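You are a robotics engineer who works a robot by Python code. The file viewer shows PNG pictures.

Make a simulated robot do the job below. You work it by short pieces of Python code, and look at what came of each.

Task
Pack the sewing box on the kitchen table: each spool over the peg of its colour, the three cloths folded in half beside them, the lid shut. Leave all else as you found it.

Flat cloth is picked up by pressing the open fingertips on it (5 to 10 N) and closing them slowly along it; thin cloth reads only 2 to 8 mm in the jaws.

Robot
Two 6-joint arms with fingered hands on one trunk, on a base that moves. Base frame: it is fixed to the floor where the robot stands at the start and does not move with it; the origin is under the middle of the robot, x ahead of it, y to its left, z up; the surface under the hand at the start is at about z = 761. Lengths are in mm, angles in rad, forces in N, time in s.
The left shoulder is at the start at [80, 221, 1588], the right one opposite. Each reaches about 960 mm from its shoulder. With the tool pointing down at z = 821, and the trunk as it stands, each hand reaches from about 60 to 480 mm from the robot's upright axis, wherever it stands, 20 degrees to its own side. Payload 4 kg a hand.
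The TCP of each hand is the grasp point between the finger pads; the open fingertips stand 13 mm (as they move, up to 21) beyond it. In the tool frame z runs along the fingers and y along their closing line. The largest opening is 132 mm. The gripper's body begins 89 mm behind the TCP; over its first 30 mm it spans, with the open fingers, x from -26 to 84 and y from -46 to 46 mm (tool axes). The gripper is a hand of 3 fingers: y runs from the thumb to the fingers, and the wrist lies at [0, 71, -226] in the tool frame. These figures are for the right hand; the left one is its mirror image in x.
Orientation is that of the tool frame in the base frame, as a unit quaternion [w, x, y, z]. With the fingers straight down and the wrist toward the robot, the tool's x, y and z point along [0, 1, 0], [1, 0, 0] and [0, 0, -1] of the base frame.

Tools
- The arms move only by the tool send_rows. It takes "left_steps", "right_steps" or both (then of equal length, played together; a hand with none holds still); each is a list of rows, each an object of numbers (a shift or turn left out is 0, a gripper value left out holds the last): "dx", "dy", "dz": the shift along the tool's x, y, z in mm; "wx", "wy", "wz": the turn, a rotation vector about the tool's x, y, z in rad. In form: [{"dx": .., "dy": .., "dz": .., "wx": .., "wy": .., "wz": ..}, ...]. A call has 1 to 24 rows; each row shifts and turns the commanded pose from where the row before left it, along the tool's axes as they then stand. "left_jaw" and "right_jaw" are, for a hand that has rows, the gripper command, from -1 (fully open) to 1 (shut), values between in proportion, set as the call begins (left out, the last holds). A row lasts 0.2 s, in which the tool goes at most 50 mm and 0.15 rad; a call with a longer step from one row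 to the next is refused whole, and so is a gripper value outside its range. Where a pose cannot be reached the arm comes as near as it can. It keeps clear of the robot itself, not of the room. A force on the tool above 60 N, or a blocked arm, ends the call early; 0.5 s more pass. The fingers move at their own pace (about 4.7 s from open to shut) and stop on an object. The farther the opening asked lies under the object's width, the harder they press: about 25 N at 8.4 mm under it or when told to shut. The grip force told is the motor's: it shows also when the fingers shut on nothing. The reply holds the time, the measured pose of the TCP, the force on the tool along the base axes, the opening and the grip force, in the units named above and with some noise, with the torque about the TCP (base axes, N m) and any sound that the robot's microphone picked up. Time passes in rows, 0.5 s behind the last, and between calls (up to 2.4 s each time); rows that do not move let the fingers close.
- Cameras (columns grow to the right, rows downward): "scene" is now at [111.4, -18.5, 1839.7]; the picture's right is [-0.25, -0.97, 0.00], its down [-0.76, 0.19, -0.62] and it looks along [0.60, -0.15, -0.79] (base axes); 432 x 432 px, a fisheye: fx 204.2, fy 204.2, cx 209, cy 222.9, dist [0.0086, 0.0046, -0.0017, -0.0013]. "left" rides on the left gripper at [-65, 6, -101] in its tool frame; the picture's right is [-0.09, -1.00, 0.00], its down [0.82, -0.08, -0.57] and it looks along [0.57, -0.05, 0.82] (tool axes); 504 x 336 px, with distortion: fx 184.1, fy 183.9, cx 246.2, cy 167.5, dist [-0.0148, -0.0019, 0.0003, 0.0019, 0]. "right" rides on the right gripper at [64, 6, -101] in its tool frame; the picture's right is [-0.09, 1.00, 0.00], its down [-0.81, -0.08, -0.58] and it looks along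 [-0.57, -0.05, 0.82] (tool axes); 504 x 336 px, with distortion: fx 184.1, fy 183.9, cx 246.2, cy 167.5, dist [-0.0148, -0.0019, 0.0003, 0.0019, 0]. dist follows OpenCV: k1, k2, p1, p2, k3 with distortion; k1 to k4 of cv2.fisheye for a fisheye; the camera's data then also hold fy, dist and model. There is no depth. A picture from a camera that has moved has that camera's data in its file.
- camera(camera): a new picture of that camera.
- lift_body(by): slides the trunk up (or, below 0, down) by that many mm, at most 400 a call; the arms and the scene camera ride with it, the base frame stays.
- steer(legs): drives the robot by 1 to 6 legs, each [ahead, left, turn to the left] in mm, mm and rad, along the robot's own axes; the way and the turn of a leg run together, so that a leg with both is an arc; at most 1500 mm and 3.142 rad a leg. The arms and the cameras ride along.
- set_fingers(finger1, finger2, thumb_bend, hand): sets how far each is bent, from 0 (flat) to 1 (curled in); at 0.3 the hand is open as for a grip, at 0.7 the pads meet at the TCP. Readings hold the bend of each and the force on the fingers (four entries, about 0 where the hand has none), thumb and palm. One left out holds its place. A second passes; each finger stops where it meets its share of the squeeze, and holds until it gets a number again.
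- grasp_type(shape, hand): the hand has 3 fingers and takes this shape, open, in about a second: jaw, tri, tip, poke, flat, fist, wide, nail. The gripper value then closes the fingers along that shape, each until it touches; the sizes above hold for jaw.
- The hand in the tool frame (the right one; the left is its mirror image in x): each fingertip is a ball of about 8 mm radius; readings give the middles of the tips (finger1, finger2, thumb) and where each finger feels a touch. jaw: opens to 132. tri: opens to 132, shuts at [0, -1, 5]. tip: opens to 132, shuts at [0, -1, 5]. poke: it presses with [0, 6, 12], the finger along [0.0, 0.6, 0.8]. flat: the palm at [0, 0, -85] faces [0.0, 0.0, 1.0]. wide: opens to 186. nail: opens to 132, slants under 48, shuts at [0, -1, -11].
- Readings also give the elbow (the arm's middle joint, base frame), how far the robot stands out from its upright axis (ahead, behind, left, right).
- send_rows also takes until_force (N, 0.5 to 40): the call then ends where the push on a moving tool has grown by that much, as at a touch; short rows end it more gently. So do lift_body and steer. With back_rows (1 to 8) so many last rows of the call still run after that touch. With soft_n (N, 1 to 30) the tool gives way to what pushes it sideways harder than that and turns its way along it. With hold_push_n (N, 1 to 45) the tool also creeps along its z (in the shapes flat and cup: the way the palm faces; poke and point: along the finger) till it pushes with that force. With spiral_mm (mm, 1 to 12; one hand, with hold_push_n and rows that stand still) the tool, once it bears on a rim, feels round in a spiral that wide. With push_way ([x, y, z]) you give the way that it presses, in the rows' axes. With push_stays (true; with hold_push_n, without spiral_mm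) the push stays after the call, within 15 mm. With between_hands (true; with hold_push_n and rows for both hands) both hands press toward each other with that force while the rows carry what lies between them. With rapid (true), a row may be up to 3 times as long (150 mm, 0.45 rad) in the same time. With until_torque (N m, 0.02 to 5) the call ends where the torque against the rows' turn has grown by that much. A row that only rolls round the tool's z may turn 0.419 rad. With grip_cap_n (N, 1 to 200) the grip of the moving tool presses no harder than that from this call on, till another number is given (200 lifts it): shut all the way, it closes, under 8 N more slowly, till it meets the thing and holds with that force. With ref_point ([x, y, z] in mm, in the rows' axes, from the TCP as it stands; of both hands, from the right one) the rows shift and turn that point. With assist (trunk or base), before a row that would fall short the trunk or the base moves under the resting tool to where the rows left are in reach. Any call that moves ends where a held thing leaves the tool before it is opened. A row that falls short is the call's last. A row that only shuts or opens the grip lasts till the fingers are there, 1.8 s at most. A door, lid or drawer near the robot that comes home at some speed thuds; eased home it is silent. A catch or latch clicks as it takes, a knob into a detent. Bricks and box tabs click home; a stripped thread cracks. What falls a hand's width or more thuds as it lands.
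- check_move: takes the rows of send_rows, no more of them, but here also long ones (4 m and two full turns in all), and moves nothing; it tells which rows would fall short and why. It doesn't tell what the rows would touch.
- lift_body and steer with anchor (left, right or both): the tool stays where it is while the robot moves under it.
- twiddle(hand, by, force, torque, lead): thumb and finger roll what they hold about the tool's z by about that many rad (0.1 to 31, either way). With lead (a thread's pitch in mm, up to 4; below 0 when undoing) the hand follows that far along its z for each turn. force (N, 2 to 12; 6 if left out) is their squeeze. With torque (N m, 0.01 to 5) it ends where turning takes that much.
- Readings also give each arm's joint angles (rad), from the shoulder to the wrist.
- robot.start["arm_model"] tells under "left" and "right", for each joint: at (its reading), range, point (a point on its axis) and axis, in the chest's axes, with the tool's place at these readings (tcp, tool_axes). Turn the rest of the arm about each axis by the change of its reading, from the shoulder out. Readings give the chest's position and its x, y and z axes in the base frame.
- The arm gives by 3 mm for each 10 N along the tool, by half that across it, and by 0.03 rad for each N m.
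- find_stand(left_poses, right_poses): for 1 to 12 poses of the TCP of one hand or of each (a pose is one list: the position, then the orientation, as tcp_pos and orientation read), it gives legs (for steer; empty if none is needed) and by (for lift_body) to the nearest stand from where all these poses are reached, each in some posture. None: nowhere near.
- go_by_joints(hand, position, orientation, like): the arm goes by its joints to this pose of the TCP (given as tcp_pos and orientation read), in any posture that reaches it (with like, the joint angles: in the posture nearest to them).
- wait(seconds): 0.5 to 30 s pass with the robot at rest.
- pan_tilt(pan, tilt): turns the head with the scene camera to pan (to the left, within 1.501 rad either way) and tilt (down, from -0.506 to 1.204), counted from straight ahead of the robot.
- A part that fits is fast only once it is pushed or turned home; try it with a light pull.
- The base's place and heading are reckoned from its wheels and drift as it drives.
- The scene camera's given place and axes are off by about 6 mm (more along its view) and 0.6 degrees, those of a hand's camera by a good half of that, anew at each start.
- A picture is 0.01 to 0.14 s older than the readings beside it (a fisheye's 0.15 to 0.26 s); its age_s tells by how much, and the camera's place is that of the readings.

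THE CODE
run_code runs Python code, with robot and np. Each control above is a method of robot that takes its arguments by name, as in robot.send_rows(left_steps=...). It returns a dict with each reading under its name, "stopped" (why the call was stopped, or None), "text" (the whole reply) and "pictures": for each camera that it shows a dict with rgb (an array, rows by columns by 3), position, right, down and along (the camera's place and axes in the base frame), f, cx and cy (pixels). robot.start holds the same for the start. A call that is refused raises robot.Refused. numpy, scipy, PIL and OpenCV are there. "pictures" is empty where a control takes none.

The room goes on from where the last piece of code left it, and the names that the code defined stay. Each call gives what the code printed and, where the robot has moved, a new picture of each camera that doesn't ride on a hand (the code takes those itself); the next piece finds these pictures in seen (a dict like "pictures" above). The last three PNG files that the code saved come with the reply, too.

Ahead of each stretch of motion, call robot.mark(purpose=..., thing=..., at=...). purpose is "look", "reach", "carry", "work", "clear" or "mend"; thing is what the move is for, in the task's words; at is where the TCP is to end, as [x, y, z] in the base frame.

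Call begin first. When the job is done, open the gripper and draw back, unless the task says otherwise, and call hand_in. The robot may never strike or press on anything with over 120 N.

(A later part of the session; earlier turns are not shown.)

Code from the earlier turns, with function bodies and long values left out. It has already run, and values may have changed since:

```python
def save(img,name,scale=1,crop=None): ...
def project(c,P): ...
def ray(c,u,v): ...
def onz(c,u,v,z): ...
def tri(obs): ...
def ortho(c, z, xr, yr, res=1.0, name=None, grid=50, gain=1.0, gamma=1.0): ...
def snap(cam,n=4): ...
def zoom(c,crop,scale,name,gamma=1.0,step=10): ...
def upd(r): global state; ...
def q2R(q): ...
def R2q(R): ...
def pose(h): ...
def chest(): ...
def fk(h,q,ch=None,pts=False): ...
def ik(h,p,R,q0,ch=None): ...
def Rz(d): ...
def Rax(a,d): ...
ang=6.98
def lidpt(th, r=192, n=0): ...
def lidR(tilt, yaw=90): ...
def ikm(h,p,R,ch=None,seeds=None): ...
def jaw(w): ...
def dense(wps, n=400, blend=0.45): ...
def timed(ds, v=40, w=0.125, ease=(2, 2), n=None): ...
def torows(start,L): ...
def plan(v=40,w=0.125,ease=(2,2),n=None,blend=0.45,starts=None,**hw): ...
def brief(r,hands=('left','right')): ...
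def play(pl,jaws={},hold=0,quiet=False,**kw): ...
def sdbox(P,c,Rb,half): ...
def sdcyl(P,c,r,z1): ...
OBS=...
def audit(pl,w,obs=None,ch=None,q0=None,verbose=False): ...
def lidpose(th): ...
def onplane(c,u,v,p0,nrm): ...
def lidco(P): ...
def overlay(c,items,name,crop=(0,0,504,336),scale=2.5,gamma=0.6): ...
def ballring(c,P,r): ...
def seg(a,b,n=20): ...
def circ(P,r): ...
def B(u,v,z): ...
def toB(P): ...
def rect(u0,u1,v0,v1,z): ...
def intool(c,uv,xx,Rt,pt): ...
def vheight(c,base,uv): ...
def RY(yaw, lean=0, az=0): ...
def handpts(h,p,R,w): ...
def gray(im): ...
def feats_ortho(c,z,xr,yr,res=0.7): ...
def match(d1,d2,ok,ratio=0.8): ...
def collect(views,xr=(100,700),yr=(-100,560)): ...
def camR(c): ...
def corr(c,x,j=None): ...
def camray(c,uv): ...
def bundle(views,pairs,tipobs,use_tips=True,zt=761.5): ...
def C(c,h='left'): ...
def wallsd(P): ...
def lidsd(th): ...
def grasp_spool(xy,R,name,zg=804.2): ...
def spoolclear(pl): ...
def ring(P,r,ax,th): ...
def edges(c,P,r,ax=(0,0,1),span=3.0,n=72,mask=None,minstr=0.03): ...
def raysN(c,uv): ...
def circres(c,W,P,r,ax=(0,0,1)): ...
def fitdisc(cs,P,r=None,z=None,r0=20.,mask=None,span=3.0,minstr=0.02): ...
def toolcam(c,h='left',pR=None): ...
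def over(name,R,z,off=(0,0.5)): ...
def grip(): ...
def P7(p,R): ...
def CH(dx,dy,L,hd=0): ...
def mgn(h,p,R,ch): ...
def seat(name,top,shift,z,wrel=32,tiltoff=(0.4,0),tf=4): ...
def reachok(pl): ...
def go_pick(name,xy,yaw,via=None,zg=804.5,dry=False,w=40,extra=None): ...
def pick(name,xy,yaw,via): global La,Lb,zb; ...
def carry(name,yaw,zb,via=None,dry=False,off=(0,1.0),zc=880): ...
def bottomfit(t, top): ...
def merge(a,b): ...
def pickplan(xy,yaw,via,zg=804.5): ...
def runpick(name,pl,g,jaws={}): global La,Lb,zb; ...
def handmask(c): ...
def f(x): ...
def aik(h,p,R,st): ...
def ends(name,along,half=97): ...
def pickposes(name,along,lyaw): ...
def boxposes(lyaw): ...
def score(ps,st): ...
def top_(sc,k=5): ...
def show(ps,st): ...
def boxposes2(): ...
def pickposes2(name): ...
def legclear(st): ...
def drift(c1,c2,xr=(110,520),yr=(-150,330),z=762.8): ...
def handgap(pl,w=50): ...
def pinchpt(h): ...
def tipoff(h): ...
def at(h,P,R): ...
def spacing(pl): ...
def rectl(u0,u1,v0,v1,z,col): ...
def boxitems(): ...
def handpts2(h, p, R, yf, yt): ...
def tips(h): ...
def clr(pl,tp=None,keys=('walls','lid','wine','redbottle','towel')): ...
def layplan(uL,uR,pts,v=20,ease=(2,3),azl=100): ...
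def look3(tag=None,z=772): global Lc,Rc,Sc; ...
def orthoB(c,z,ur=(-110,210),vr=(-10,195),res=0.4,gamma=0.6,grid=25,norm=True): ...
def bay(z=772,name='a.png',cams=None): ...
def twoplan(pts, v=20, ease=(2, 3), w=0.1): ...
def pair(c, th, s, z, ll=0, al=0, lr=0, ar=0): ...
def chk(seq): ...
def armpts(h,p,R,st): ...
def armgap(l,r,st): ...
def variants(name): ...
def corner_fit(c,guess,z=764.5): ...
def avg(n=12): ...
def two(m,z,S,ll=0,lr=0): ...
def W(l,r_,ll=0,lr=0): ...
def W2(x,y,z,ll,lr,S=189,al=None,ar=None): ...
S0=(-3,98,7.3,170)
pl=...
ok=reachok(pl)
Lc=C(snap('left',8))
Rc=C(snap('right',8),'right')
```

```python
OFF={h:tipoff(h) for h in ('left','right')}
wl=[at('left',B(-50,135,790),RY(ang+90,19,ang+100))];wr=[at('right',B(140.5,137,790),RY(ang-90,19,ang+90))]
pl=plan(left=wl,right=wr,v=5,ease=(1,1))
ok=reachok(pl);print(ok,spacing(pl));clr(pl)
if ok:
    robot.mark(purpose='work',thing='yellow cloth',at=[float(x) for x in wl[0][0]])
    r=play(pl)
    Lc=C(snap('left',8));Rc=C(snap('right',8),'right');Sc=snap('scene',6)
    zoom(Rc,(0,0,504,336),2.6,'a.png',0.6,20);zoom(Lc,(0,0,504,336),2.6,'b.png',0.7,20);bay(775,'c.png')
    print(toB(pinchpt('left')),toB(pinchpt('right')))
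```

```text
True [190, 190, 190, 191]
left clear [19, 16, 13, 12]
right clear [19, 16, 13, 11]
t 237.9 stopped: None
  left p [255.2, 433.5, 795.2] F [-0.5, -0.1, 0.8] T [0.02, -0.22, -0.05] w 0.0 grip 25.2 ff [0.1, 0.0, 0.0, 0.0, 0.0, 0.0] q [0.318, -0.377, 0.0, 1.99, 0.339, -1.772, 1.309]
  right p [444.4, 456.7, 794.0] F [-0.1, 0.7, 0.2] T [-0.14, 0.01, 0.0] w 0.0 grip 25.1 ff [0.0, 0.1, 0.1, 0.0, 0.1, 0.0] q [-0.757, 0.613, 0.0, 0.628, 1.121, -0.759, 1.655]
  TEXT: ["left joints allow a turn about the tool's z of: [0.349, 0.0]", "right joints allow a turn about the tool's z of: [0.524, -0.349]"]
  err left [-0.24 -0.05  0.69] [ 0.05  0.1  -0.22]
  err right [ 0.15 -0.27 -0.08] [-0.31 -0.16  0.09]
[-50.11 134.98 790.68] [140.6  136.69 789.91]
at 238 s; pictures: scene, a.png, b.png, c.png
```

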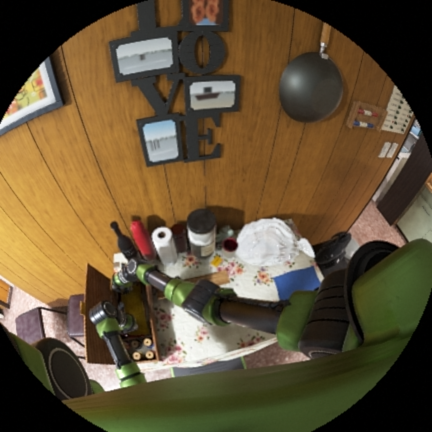

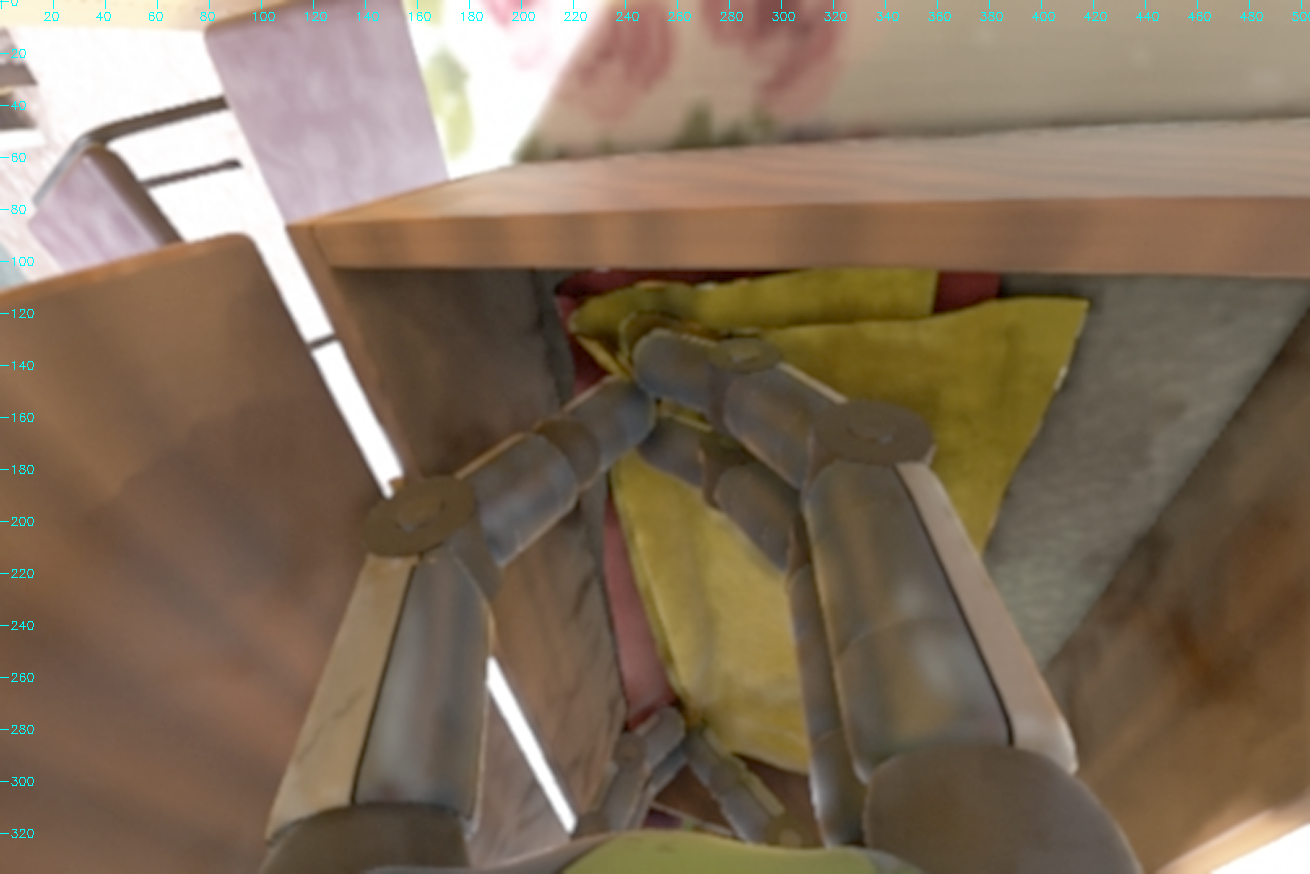

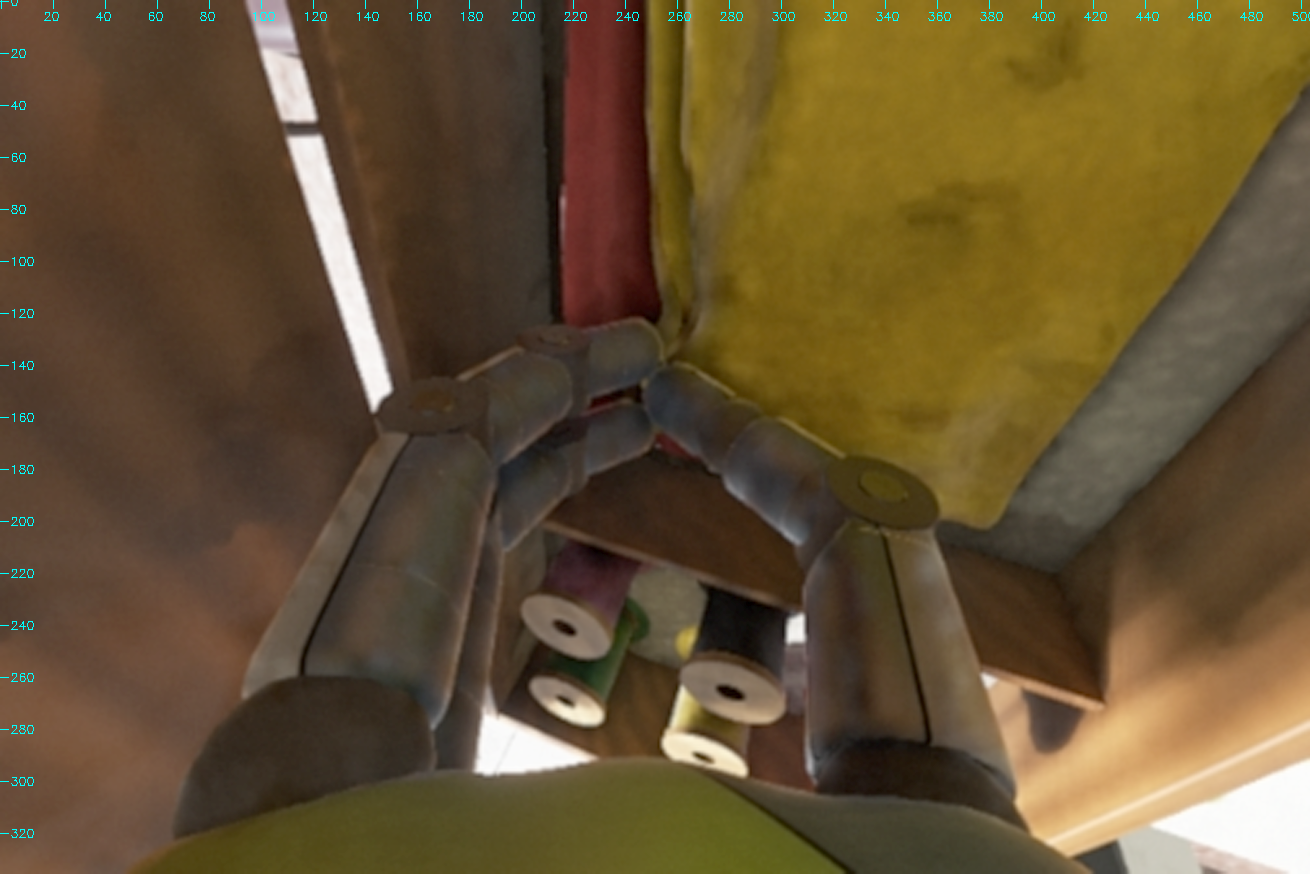

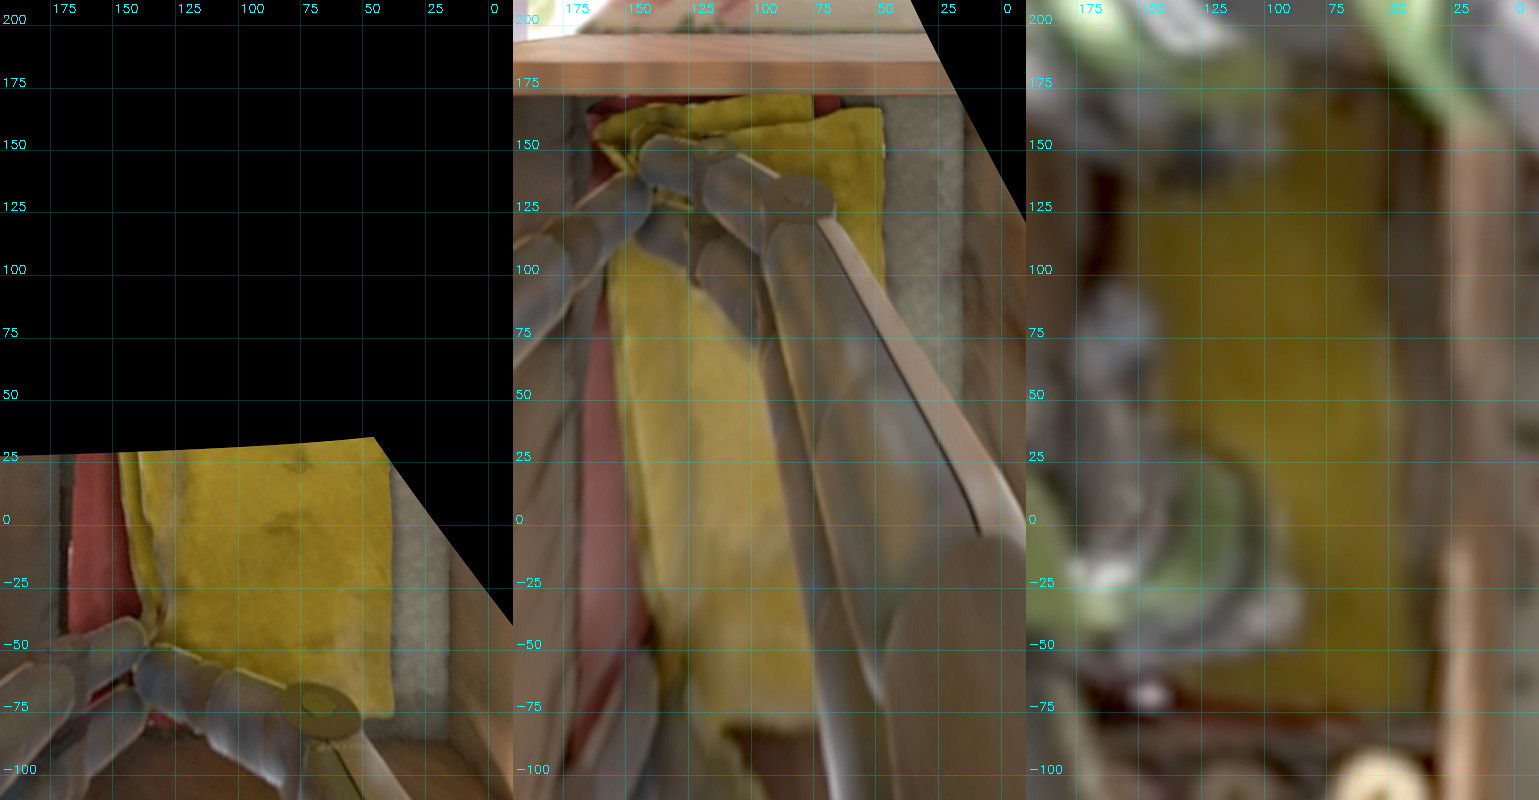

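```python
OFF={h:tipoff(h) for h in ('left','right')}
def lay2(uL,S,pts,v=22,ease=(2,3),w=0.1):
    # (v,z,lean left,az left rel,lean right,az right rel)
    wl=[at('left',B(uL,vv,z),RY(ang+90,ll,ang+al)) for vv,z,ll,al,lr,ar in pts]
    wr=[at('right',B(uL+S,vv,z),RY(ang-90,lr,ang+ar)) for vv,z,ll,al,lr,ar in pts]
    return plan(left=wl,right=wr,v=v,w=w,ease=ease,blend=0.45)
up=[(122,825,17,100,16,90),(70,890,11,95,9,80),(15,942,4,60,5,40),(-52,938,2,30,4,30),(-48,895,2,60,2,60)]
dn=[(5,884,6,100,3,90),(65,862,9,100,5,90),(100,846,11,100,9,90)]
pl=lay2(-50,189,up+dn,v=22,ease=(2,2))
ok=reachok(pl);print(len(pl[1]['left']),ok);clr(pl)
print([toB(p+R@OFF['left'])[1:].round().astype(int).tolist() for p,R in pl[1]['left']])
print([round(float(aik('left',p,R,S0)[0]),2) for p,R in pl[1]['left']]);print([round(float(aik('right',p,R,S0)[0]),2) for p,R in pl[1]['right']])
```

```text
23 True
left clear [15, 19, 29, 43, 57, 72, 74, 79, 88, 97, 102, 104, 102, 87, 67, 53, 47, 41, 42, 50, 51, 46, 43]
right clear [15, 24, 30, 33, 41, 53, 66, 74, 80, 88, 90, 83, 71, 55, 50, 55, 46, 41, 42, 43, 38, 35, 33]
[[133, 797], [128, 810], [118, 828], [106, 845], [93, 862], [79, 878], [65, 894], [50, 909], [34, 923], [16, 935], [-4, 940], [-25, 940], [-45, 933], [-50, 913], [-39, 896], [-19, 889], [1, 884], [21, 878], [41, 871], [61, 863], [81, 855], [94, 849], [100, 846]]
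[0.22, 0.19, 0.15, 0.11, 0.09, 0.07, 0.05, 0.04, 0.04, 0.06, 0.1, 0.15, 0.22, 0.28, 0.28, 0.24, 0.2, 0.16, 0.14, 0.12, 0.1, 0.09, 0.09]
[0.25, 0.36, 0.52, 0.68, 0.79, 0.84, 0.8, 0.77, 0.7, 0.64, 0.59, 0.56, 0.54, 0.56, 0.61, 0.65, 0.69, 0.74, 0.8, 0.82, 0.79, 0.7, 0.66]
at 238 s; pictures: scene
```

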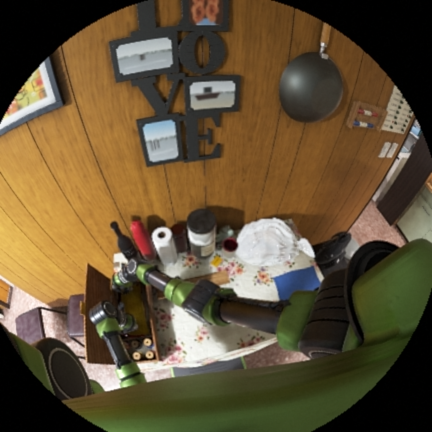

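```python
up=[(122,825,17,100,16,90),(70,892,11,92,9,80),(15,948,4,55,5,40),(-58,944,2,30,4,30),(-52,897,2,60,2,60)]
pl=lay2(-50,189,up,v=22,ease=(2,2))
ok=reachok(pl);print(ok)
if ok:
    robot.mark(purpose='mend',thing='yellow cloth',at=[float(x) for x in B(-50,105,805)])
    r=play(pl);look3()
```

```text
True
t 241.6 stopped: None
  left p [278.3, 248.5, 900.9] F [0.0, 0.0, 0.2] T [0.0, -0.03, 0.03] w 0.0 grip 24.5 ff [0.1, 0.0, 0.0, 0.0, 0.0, 0.0] q [-0.19, -0.431, 0.0, 2.309, 0.656, -1.684, 1.895]
  right p [465.5, 269.2, 899.9] F [-0.3, 0.1, -0.1] T [-0.04, -0.02, 0.0] w 0.0 grip 24.9 ff [0.1, 0.0, 0.1, 0.0, 0.1, 0.1] q [-0.569, 0.265, 0.0, 1.583, 0.597, -1.414, 2.178]
  TEXT: ["left joints allow a turn about the tool's z of: [0.349, -0.873]", "right joints allow a turn about the tool's z of: [0.698, -1.047]"]
  err left [ 0.6  -0.65 -0.05] [-0.19  0.08  0.13]
  err right [-0.01 -1.21 -1.13] [ 0.26  0.22 -0.21]
at 242 s; pictures: scene, a.png, b.png, c.png
```

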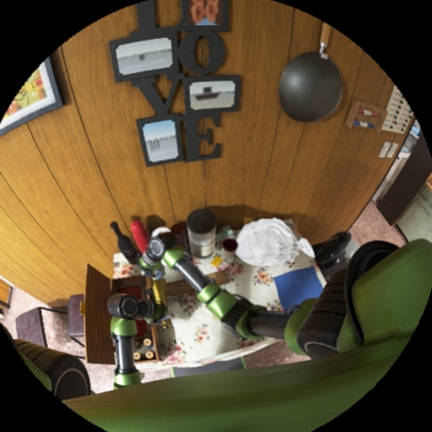

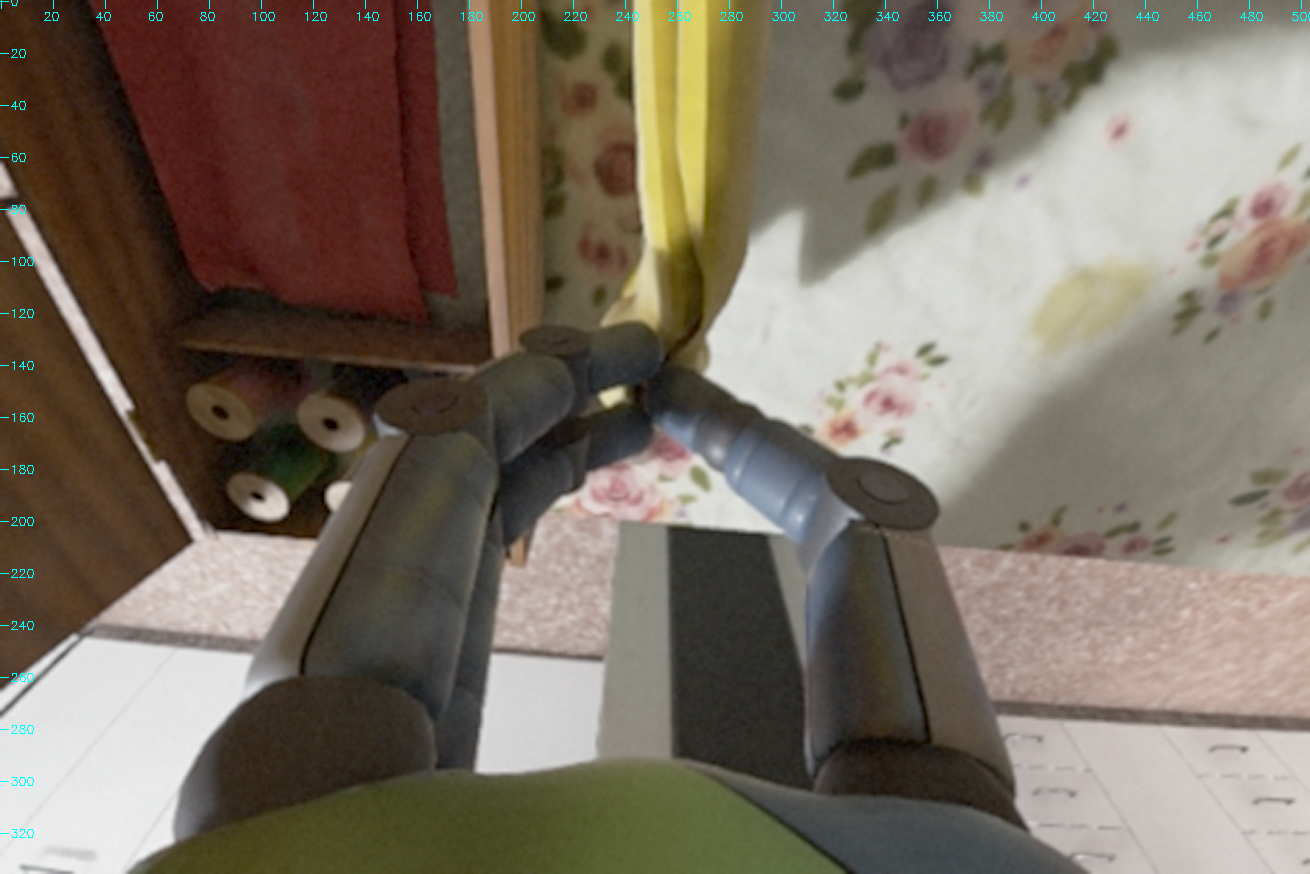

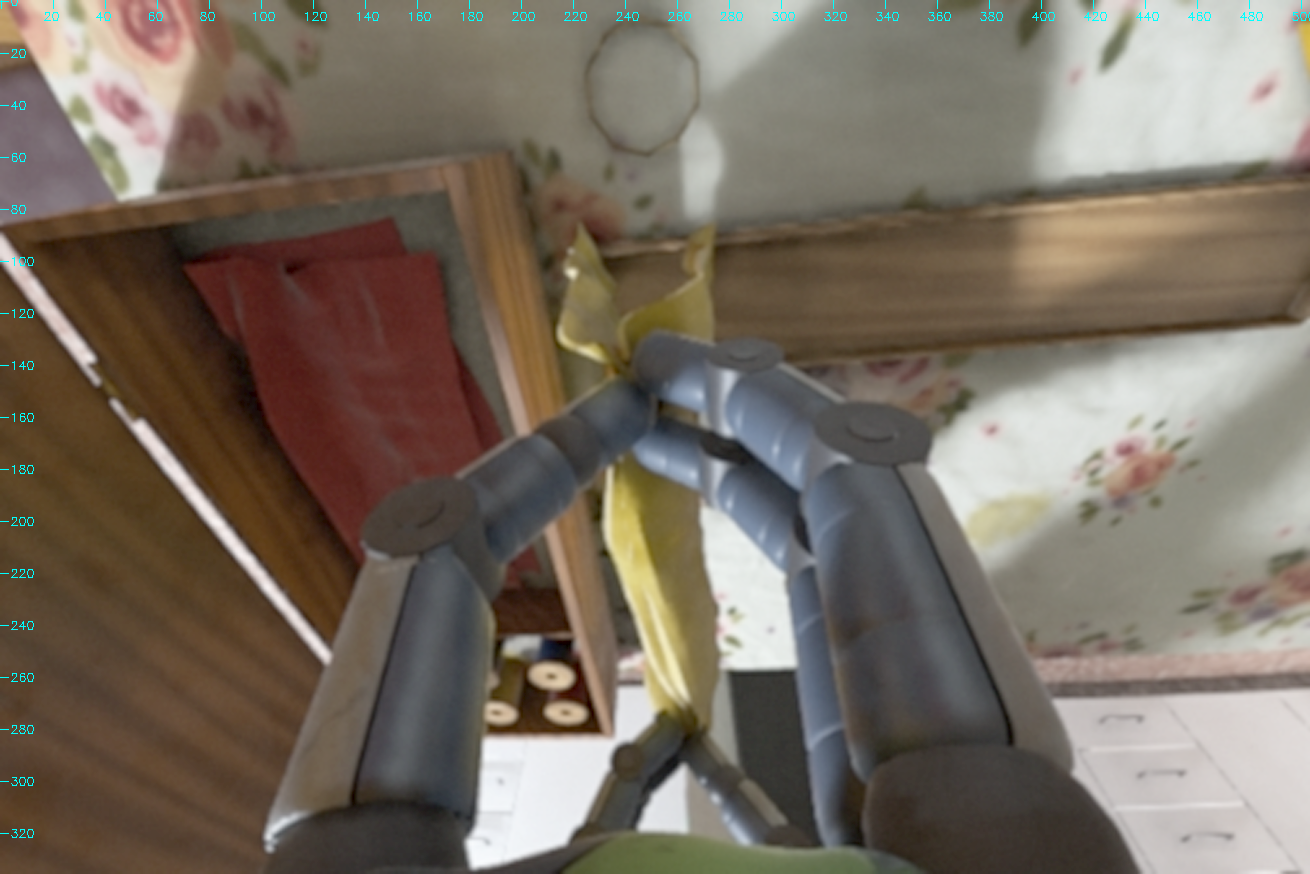

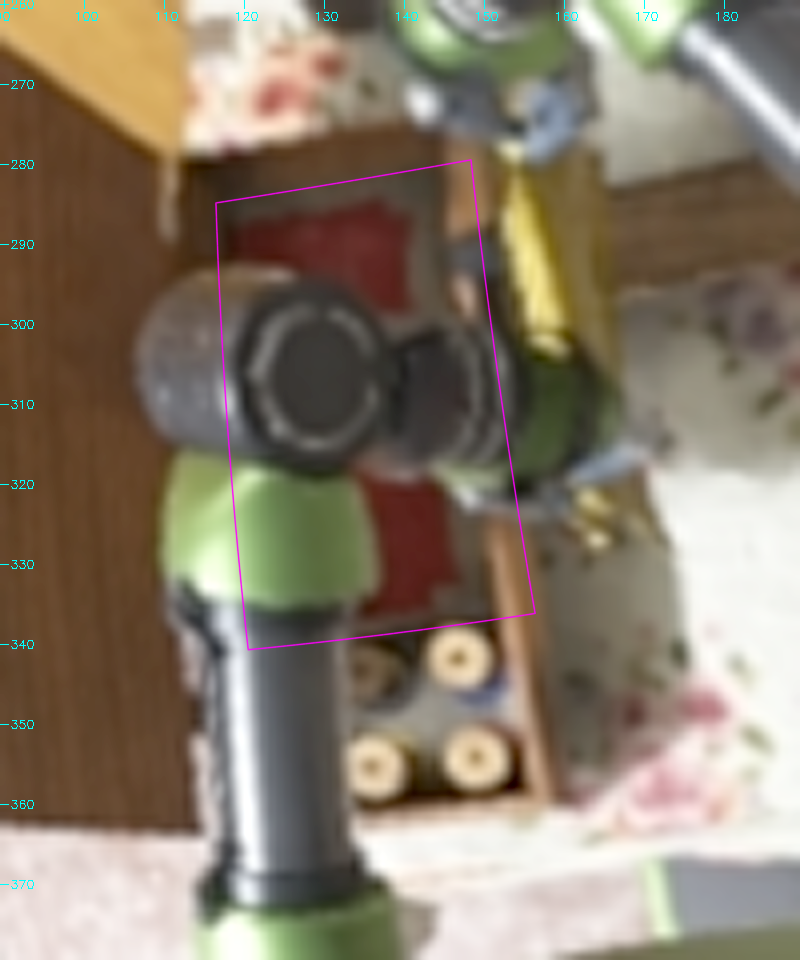

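```python
dn=[(5,884,6,100,3,90),(62,862,9,100,4,90),(100,845,11,100,8,90)]
pl=lay2(-50,189,dn,v=18,ease=(2,4))
ok=reachok(pl);print(ok)
if ok:
    r=play(pl);look3();print(toB(pinchpt('left')),toB(pinchpt('right')))
```

```text
True
t 245.0 stopped: None
  left p [259.5, 399.9, 849.9] F [-0.5, -0.6, 0.3] T [0.13, -0.14, -0.01] w 0.0 grip 25.4 ff [0.0, 0.0, 0.0, 0.0, 0.0, 0.0] q [0.318, -0.391, 0.0, 2.155, 0.499, -1.923, 1.401]
  right p [447.3, 421.4, 849.0] F [-1.1, 0.0, 0.3] T [-0.03, -0.16, -0.05] w 0.0 grip 25.0 ff [0.0, 0.1, 0.0, 0.1, 0.0, 0.0] q [-0.761, 0.515, 0.0, 1.03, 0.689, -1.011, 2.122]
  TEXT: ["left joints allow a turn about the tool's z of: [0.0, 0.0]", "right joints allow a turn about the tool's z of: [0.524, -1.047]"]
  err left [-0.01  0.5   0.6 ] [ 0.2   0.21 -0.05]
  err right [ 0.14  0.55 -0.09] [ 0.03  0.21 -0.07]
[-49.82 100.51 845.59] [139.16 100.54 844.91]
at 245 s; pictures: scene, a.png, b.png, c.png
```

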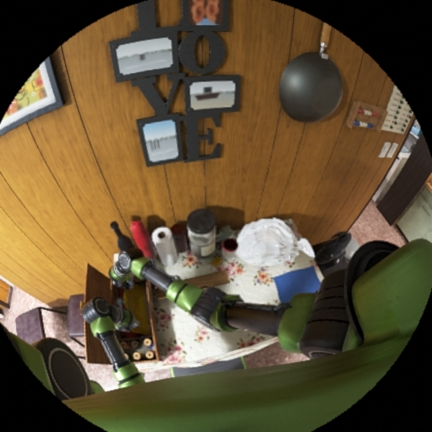

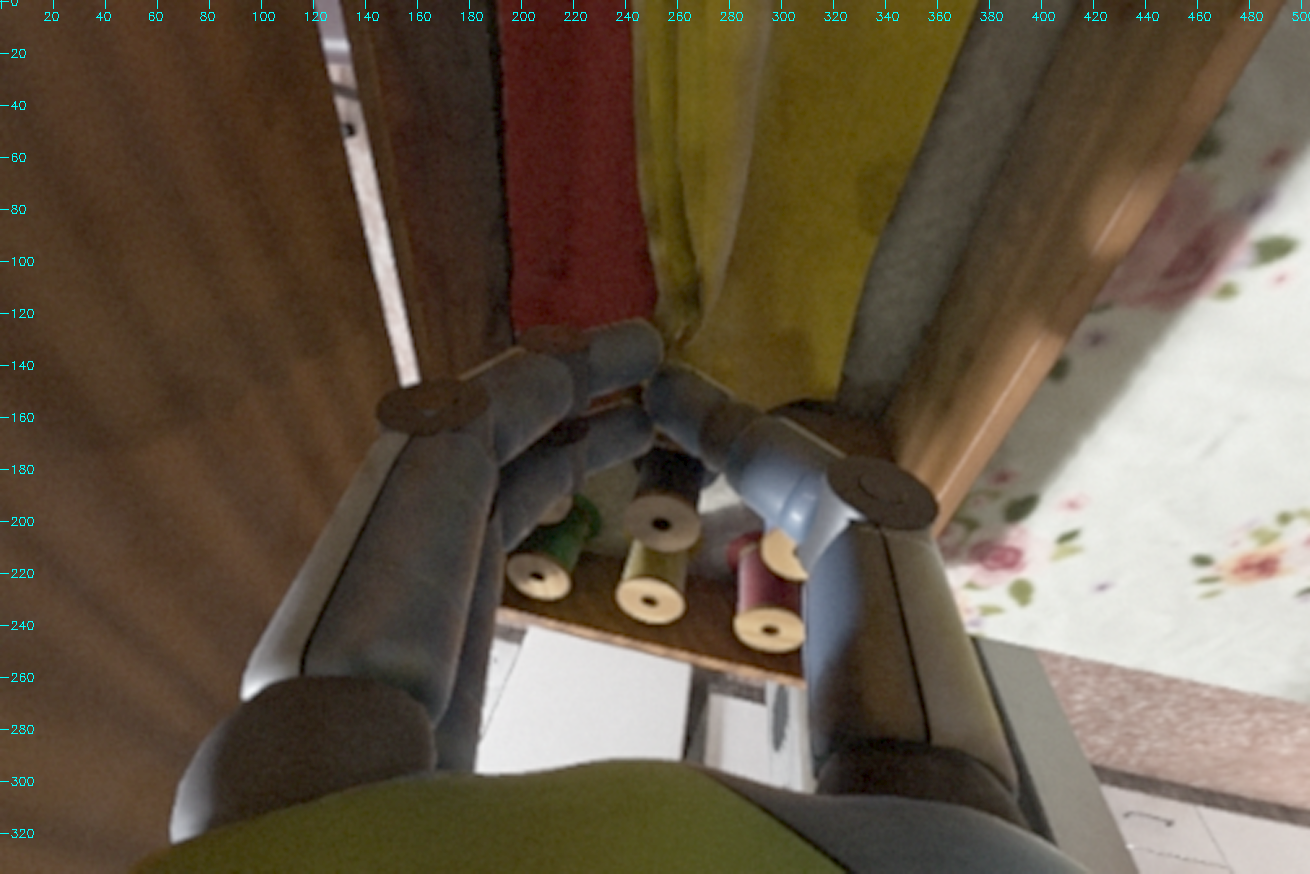

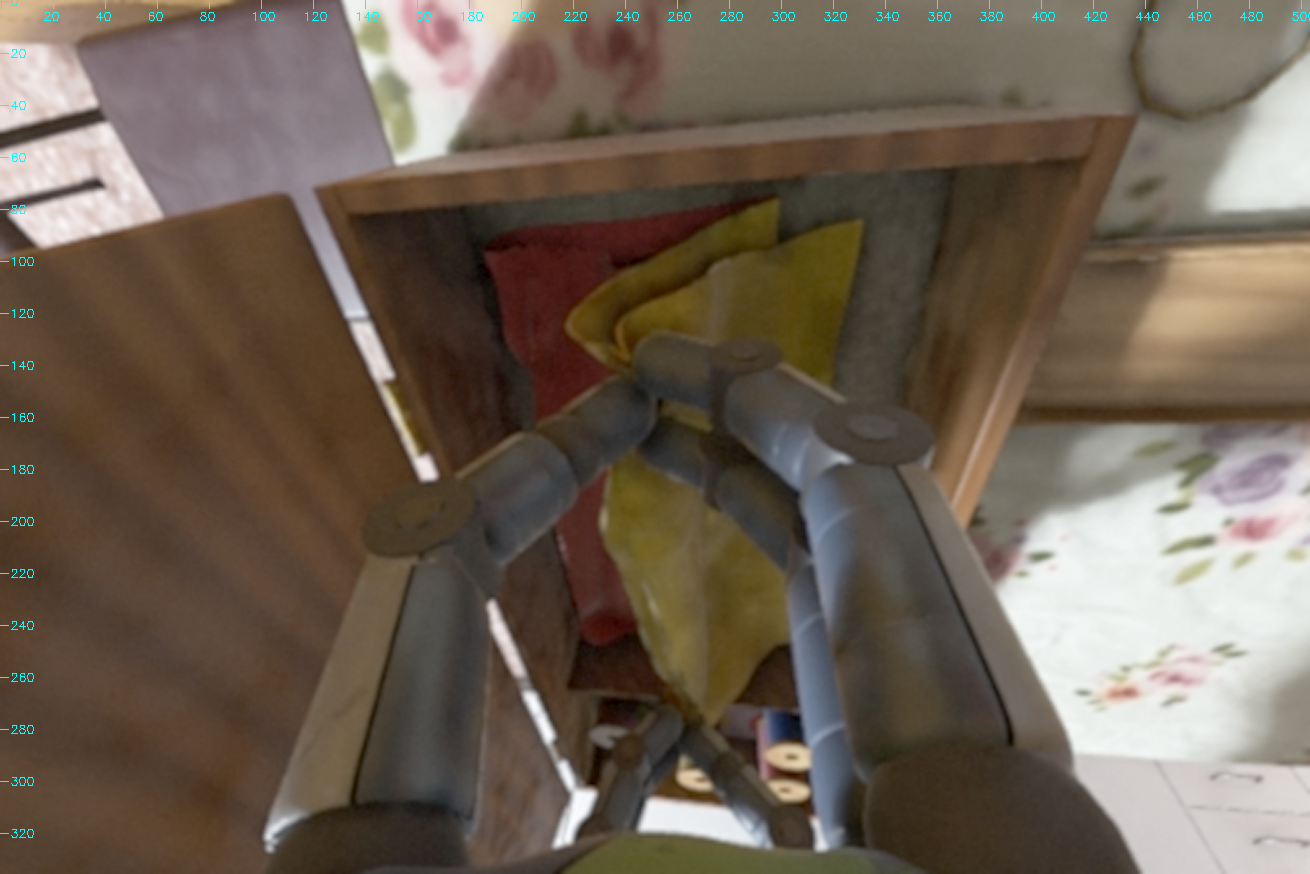

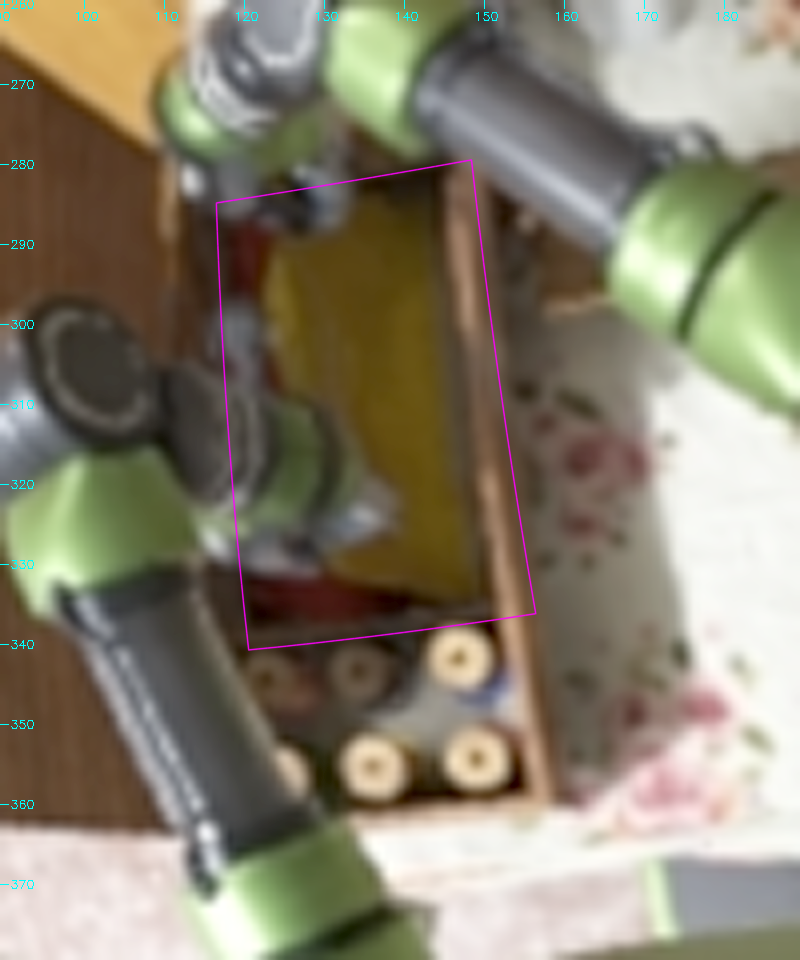

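```python
print([toB(onz(Rc,*uv,z)).round() for uv,z in (((298,76),775),((331,84),772))],toB(onz(Lc,322,155,772)).round())
pl=lay2(-50,189,[(110,820,13,100,11,90),(116,796,15,100,13,90)],v=12,ease=(2,2))
ok=reachok(pl);print(ok);clr(pl)
if ok:
    r=play(pl);look3();bay(776,'c.png');print(toB(pinchpt('left')),toB(pinchpt('right')))
```

```text
[array([175.,  64., 775.]), array([166.,  36., 772.])] [-84.  32. 772.]
True
left clear [40, 35, 28, 22, 18, 18, 18]
right clear [32, 30, 30, 29, 29, 28, 28]
t 246.9 stopped: None
  left p [258.3, 415.0, 800.4] F [-0.5, 0.1, 1.0] T [0.0, -0.13, -0.01] w 0.0 grip 24.8 ff [0.0, 0.1, 0.1, 0.1, 0.0, 0.1] q [0.318, -0.389, 0.0, 2.014, 0.417, -1.782, 1.321]
  right p [445.4, 436.6, 800.3] F [0.4, 1.1, 0.6] T [-0.2, 0.05, 0.03] w 0.0 grip 25.2 ff [0.0, 0.1, 0.0, 0.0, 0.1, 0.0] q [-0.761, 0.562, 0.0, 0.777, 0.895, -0.827, 1.873]
  TEXT: ["left joints allow a turn about the tool's z of: [0.349, 0.0]", "right joints allow a turn about the tool's z of: [0.698, -0.524]"]
  err left [ 0.64  0.01 -0.02] [-0.08 -0.41  0.02]
  err right [0.14 0.23 0.19] [-0.22 -0.24  0.03]
[-49.18 115.92 795.98] [139.16 116.19 796.19]
at 247 s; pictures: scene, a.png, b.png, c.png
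```

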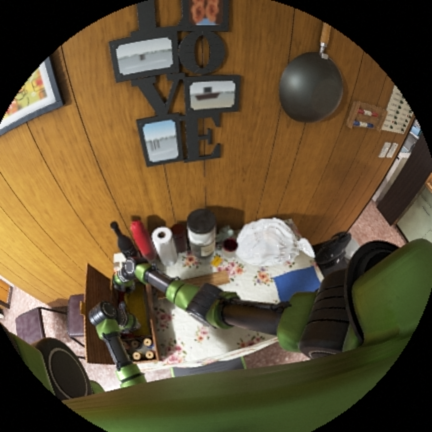

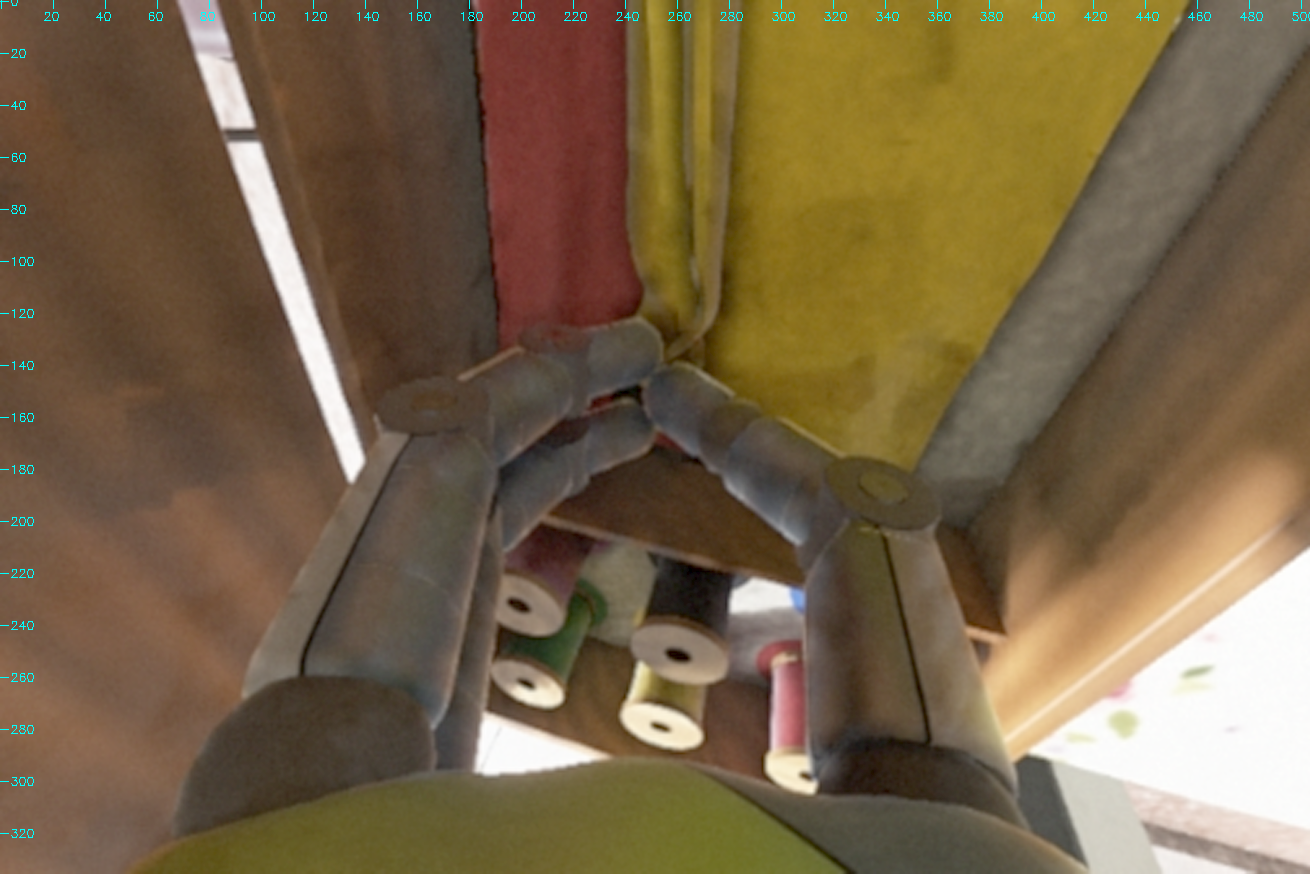

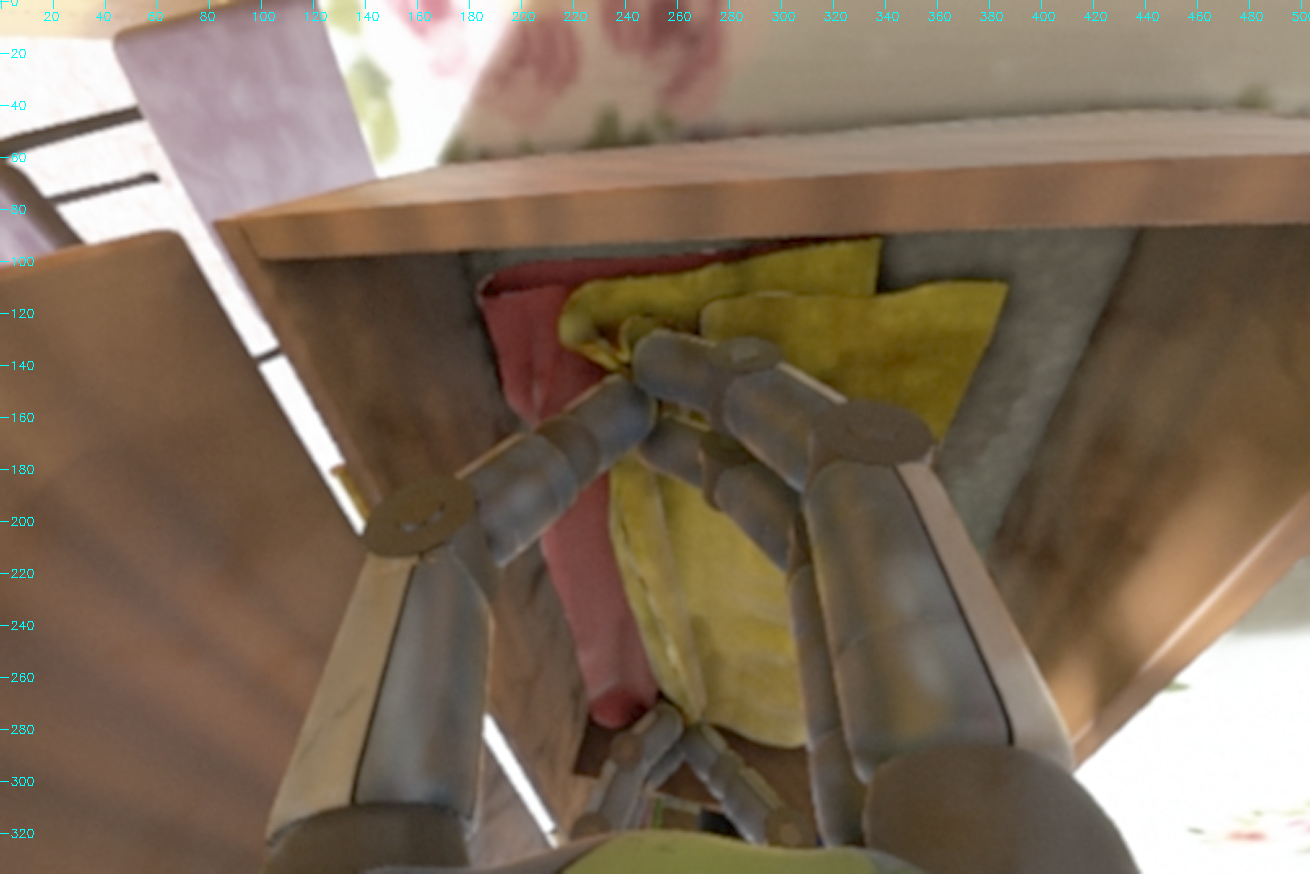

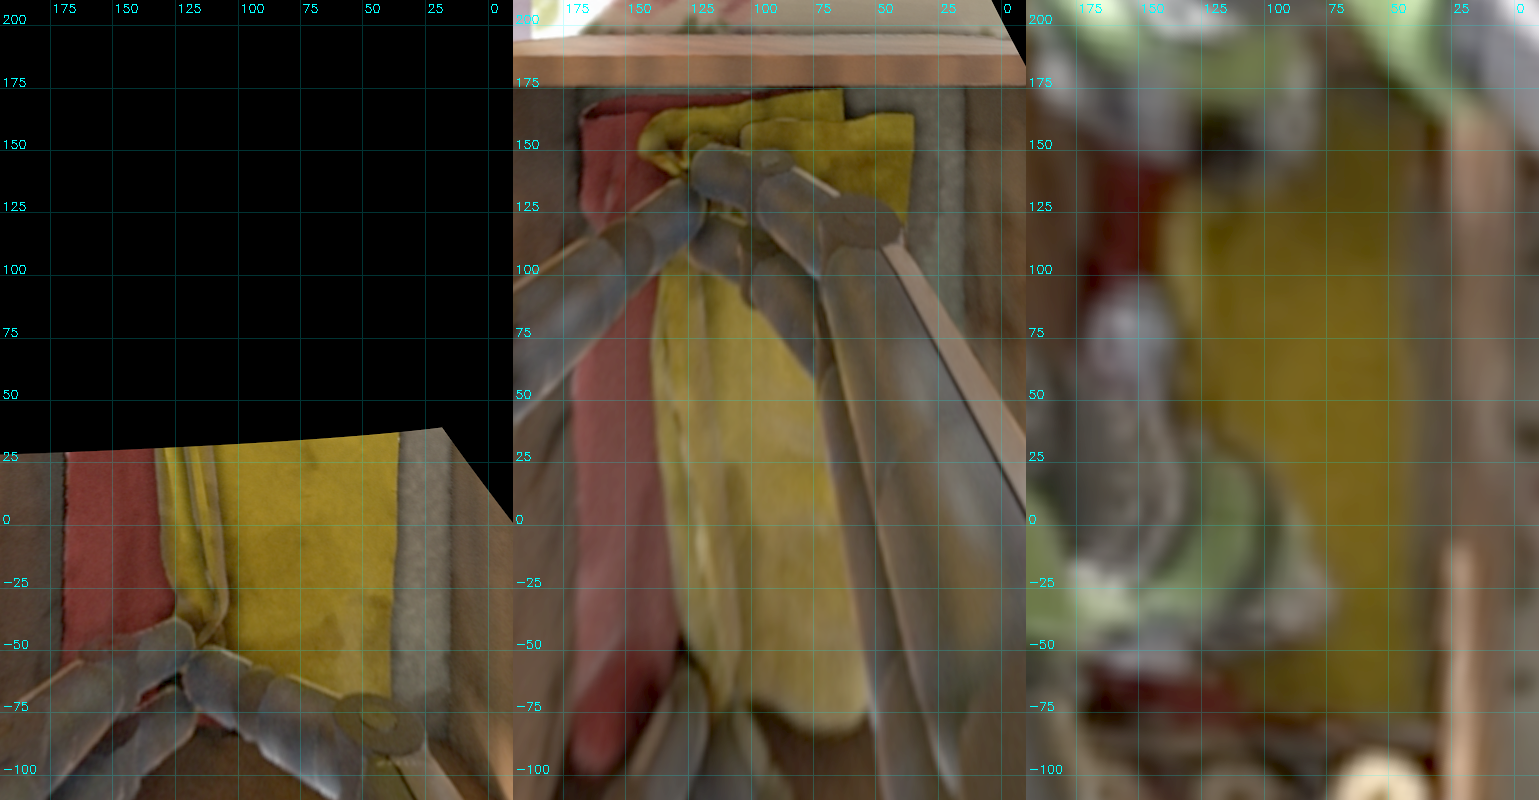

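```python
OFF={h:tipoff(h) for h in ('left','right')}
def clear1(h,p,R,keys=('walls','lid','wine','redbottle','towel'),tp=None):
    P,r=handpts2(h,p,R,*(tp or tips(h)));return min((OBS[k](P)-r).min() for k in keys)
import itertools
for vv,z in ((160,892),(150,892),(140,892)):
    for h,u,y0 in (('left',-50,90),('right',139,-90)):
        res=[]
        for dy,l,az in itertools.product((-30,-15,0,15,30),range(0,46,5),range(40,171,10)):
            p,R=at(h,B(u,vv,z),RY(ang+y0+dy,l,ang+az));m,el,_=aik(h,p,R,S0)
            if m<-0.05: continue
            c=clear1(h,p,R)
            res.append((round(min(float(m),0.15)*100+min(c,15)*0.7-abs(dy)*0.08-l*0.03,1),dy,l,az,round(float(m),2),round(c),None if el is None else el.round()))
        res.sort(key=lambda x:-x[0]);print(vv,h);[print('   ',x) for x in res[:4]]
```

```text
160 left
    (24.6, 0, 30, 80, 0.18, 18, array([-50., 186.]))
    (24.4, 0, 35, 80, 0.25, 19, array([-62., 196.]))
    (24.3, 0, 40, 70, 0.29, 18, array([-97., 196.]))
    (24.3, 0, 40, 80, 0.31, 19, array([-71., 210.]))
160 right
    (24.8, 0, 25, 70, 0.56, 16, array([217., -79.]))
    (24.8, 0, 25, 80, 0.6, 17, array([227., -77.]))
    (24.8, 0, 25, 90, 0.65, 18, array([238., -72.]))
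    (24.8, 0, 25, 100, 0.57, 17, array([251., -66.]))
150 left
    (24.6, 0, 30, 80, 0.19, 28, array([-54., 191.]))
    (24.4, 0, 35, 70, 0.24, 28, array([-87., 191.]))
    (24.4, 0, 35, 80, 0.26, 29, array([-64., 203.]))
    (24.3, 0, 40, 60, 0.16, 27, array([-121.,  183.]))
150 right
    (25.1, 0, 15, 70, 0.69, 15, array([231., -61.]))
    (25.1, 0, 15, 80, 0.71, 16, array([237., -59.]))
    (25.1, 0, 15, 90, 0.66, 16, array([244., -57.]))
    (25.1, 0, 15, 100, 0.6, 16, array([252., -53.]))
140 left
    (24.6, 0, 30, 70, 0.19, 36, array([-76., 186.]))
    (24.6, 0, 30, 80, 0.21, 38, array([-57., 198.]))
    (24.4, 0, 35, 70, 0.33, 38, array([-90., 200.]))
    (24.4, 0, 35, 80, 0.27, 38, array([-66., 211.]))
140 right
    (25.4, 0, 5, 70, 0.61, 15, array([248., -39.]))
    (25.4, 0, 5, 80, 0.6, 16, array([250., -38.]))
    (25.4, 0, 5, 90, 0.58, 16, array([252., -37.]))
    (25.4, 0, 5, 100, 0.56, 16, array([255., -36.]))
at 247 s; pictures: none, as the robot has not moved
```

```python
a_=[(118,848,21,88,18,88),(153,897,31,80,26,85)]
b_=[(138,880,27,80,22,85),(104,848,14,85,10,85),(68,806,2,90,0,90)]
pl=lay2(-50,189,a_+b_,v=16,w=0.08,ease=(2,2))
ok=reachok(pl);print(len(pl[1]['left']),ok);clr(pl)
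print([toB(p+R@OFF['left'])[1:].round().astype(int).tolist() for p,R in pl[1]['left']])
print([round(float(aik('left',p,R,S0)[0]),2) for p,R in pl[1]['left']]);print(handgap(pl,5))
clr((pl[0],{h:pl[1][h][-1:] for h in pl[1]}),(21,-21))
pl=lay2(-50,189,a_,v=16,w=0.08,ease=(2,3));print(reachok(pl));clr(pl)
```

```text
left hand would fall short: row 11, 12, 13, 14, 15, 16 (row 11: the arm would meet the robot's body; short by 14.0 mm and 0.07 rad; the last pose is in reach with the trunk moved by 50.0 mm; with assist the robot looks for a place from which the rows are in reach)
left fingertips at the last pose, as now bent (base frame): [[274.0, 374.0, 805.0], [251.0, 370.0, 806.0], [264.0, 360.0, 806.0]]
right fingertips at the last pose, as now bent (base frame): [[464.0, 384.0, 805.0], [439.0, 383.0, 805.0], [450.0, 394.0, 806.0]]
16 False
left clear [19, 20, 29, 41, 42, 37, 32, 32, 39, 45, 49, 39, 30, 22, 19, 18]
right clear [28, 29, 30, 32, 38, 35, 31, 30, 35, 40, 37, 32, 30, 29, 29, 25]
[[116, 801], [117, 812], [117, 827], [120, 843], [126, 857], [134, 871], [143, 884], [144, 887], [133, 875], [121, 864], [110, 853], [99, 842], [89, 830], [78, 818], [71, 810], [68, 806]]
[0.22, 0.22, 0.21, 0.2, 0.19, 0.19, 0.19, 0.2, 0.19, 0.18, 0.17, 0.16, 0.17, 0.18, 0.17, 0.17]
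[65, 66, 67, 68, 70, 71, 72, 73, 72, 71, 70, 69, 69, 69, 69, 69]
left clear [15]
right clear [14]
True
left clear [19, 20, 28, 39, 43, 39, 34, 30, 27, 26]
right clear [28, 29, 30, 31, 37, 36, 32, 29, 27, 26]
at 247 s; pictures: scene
```

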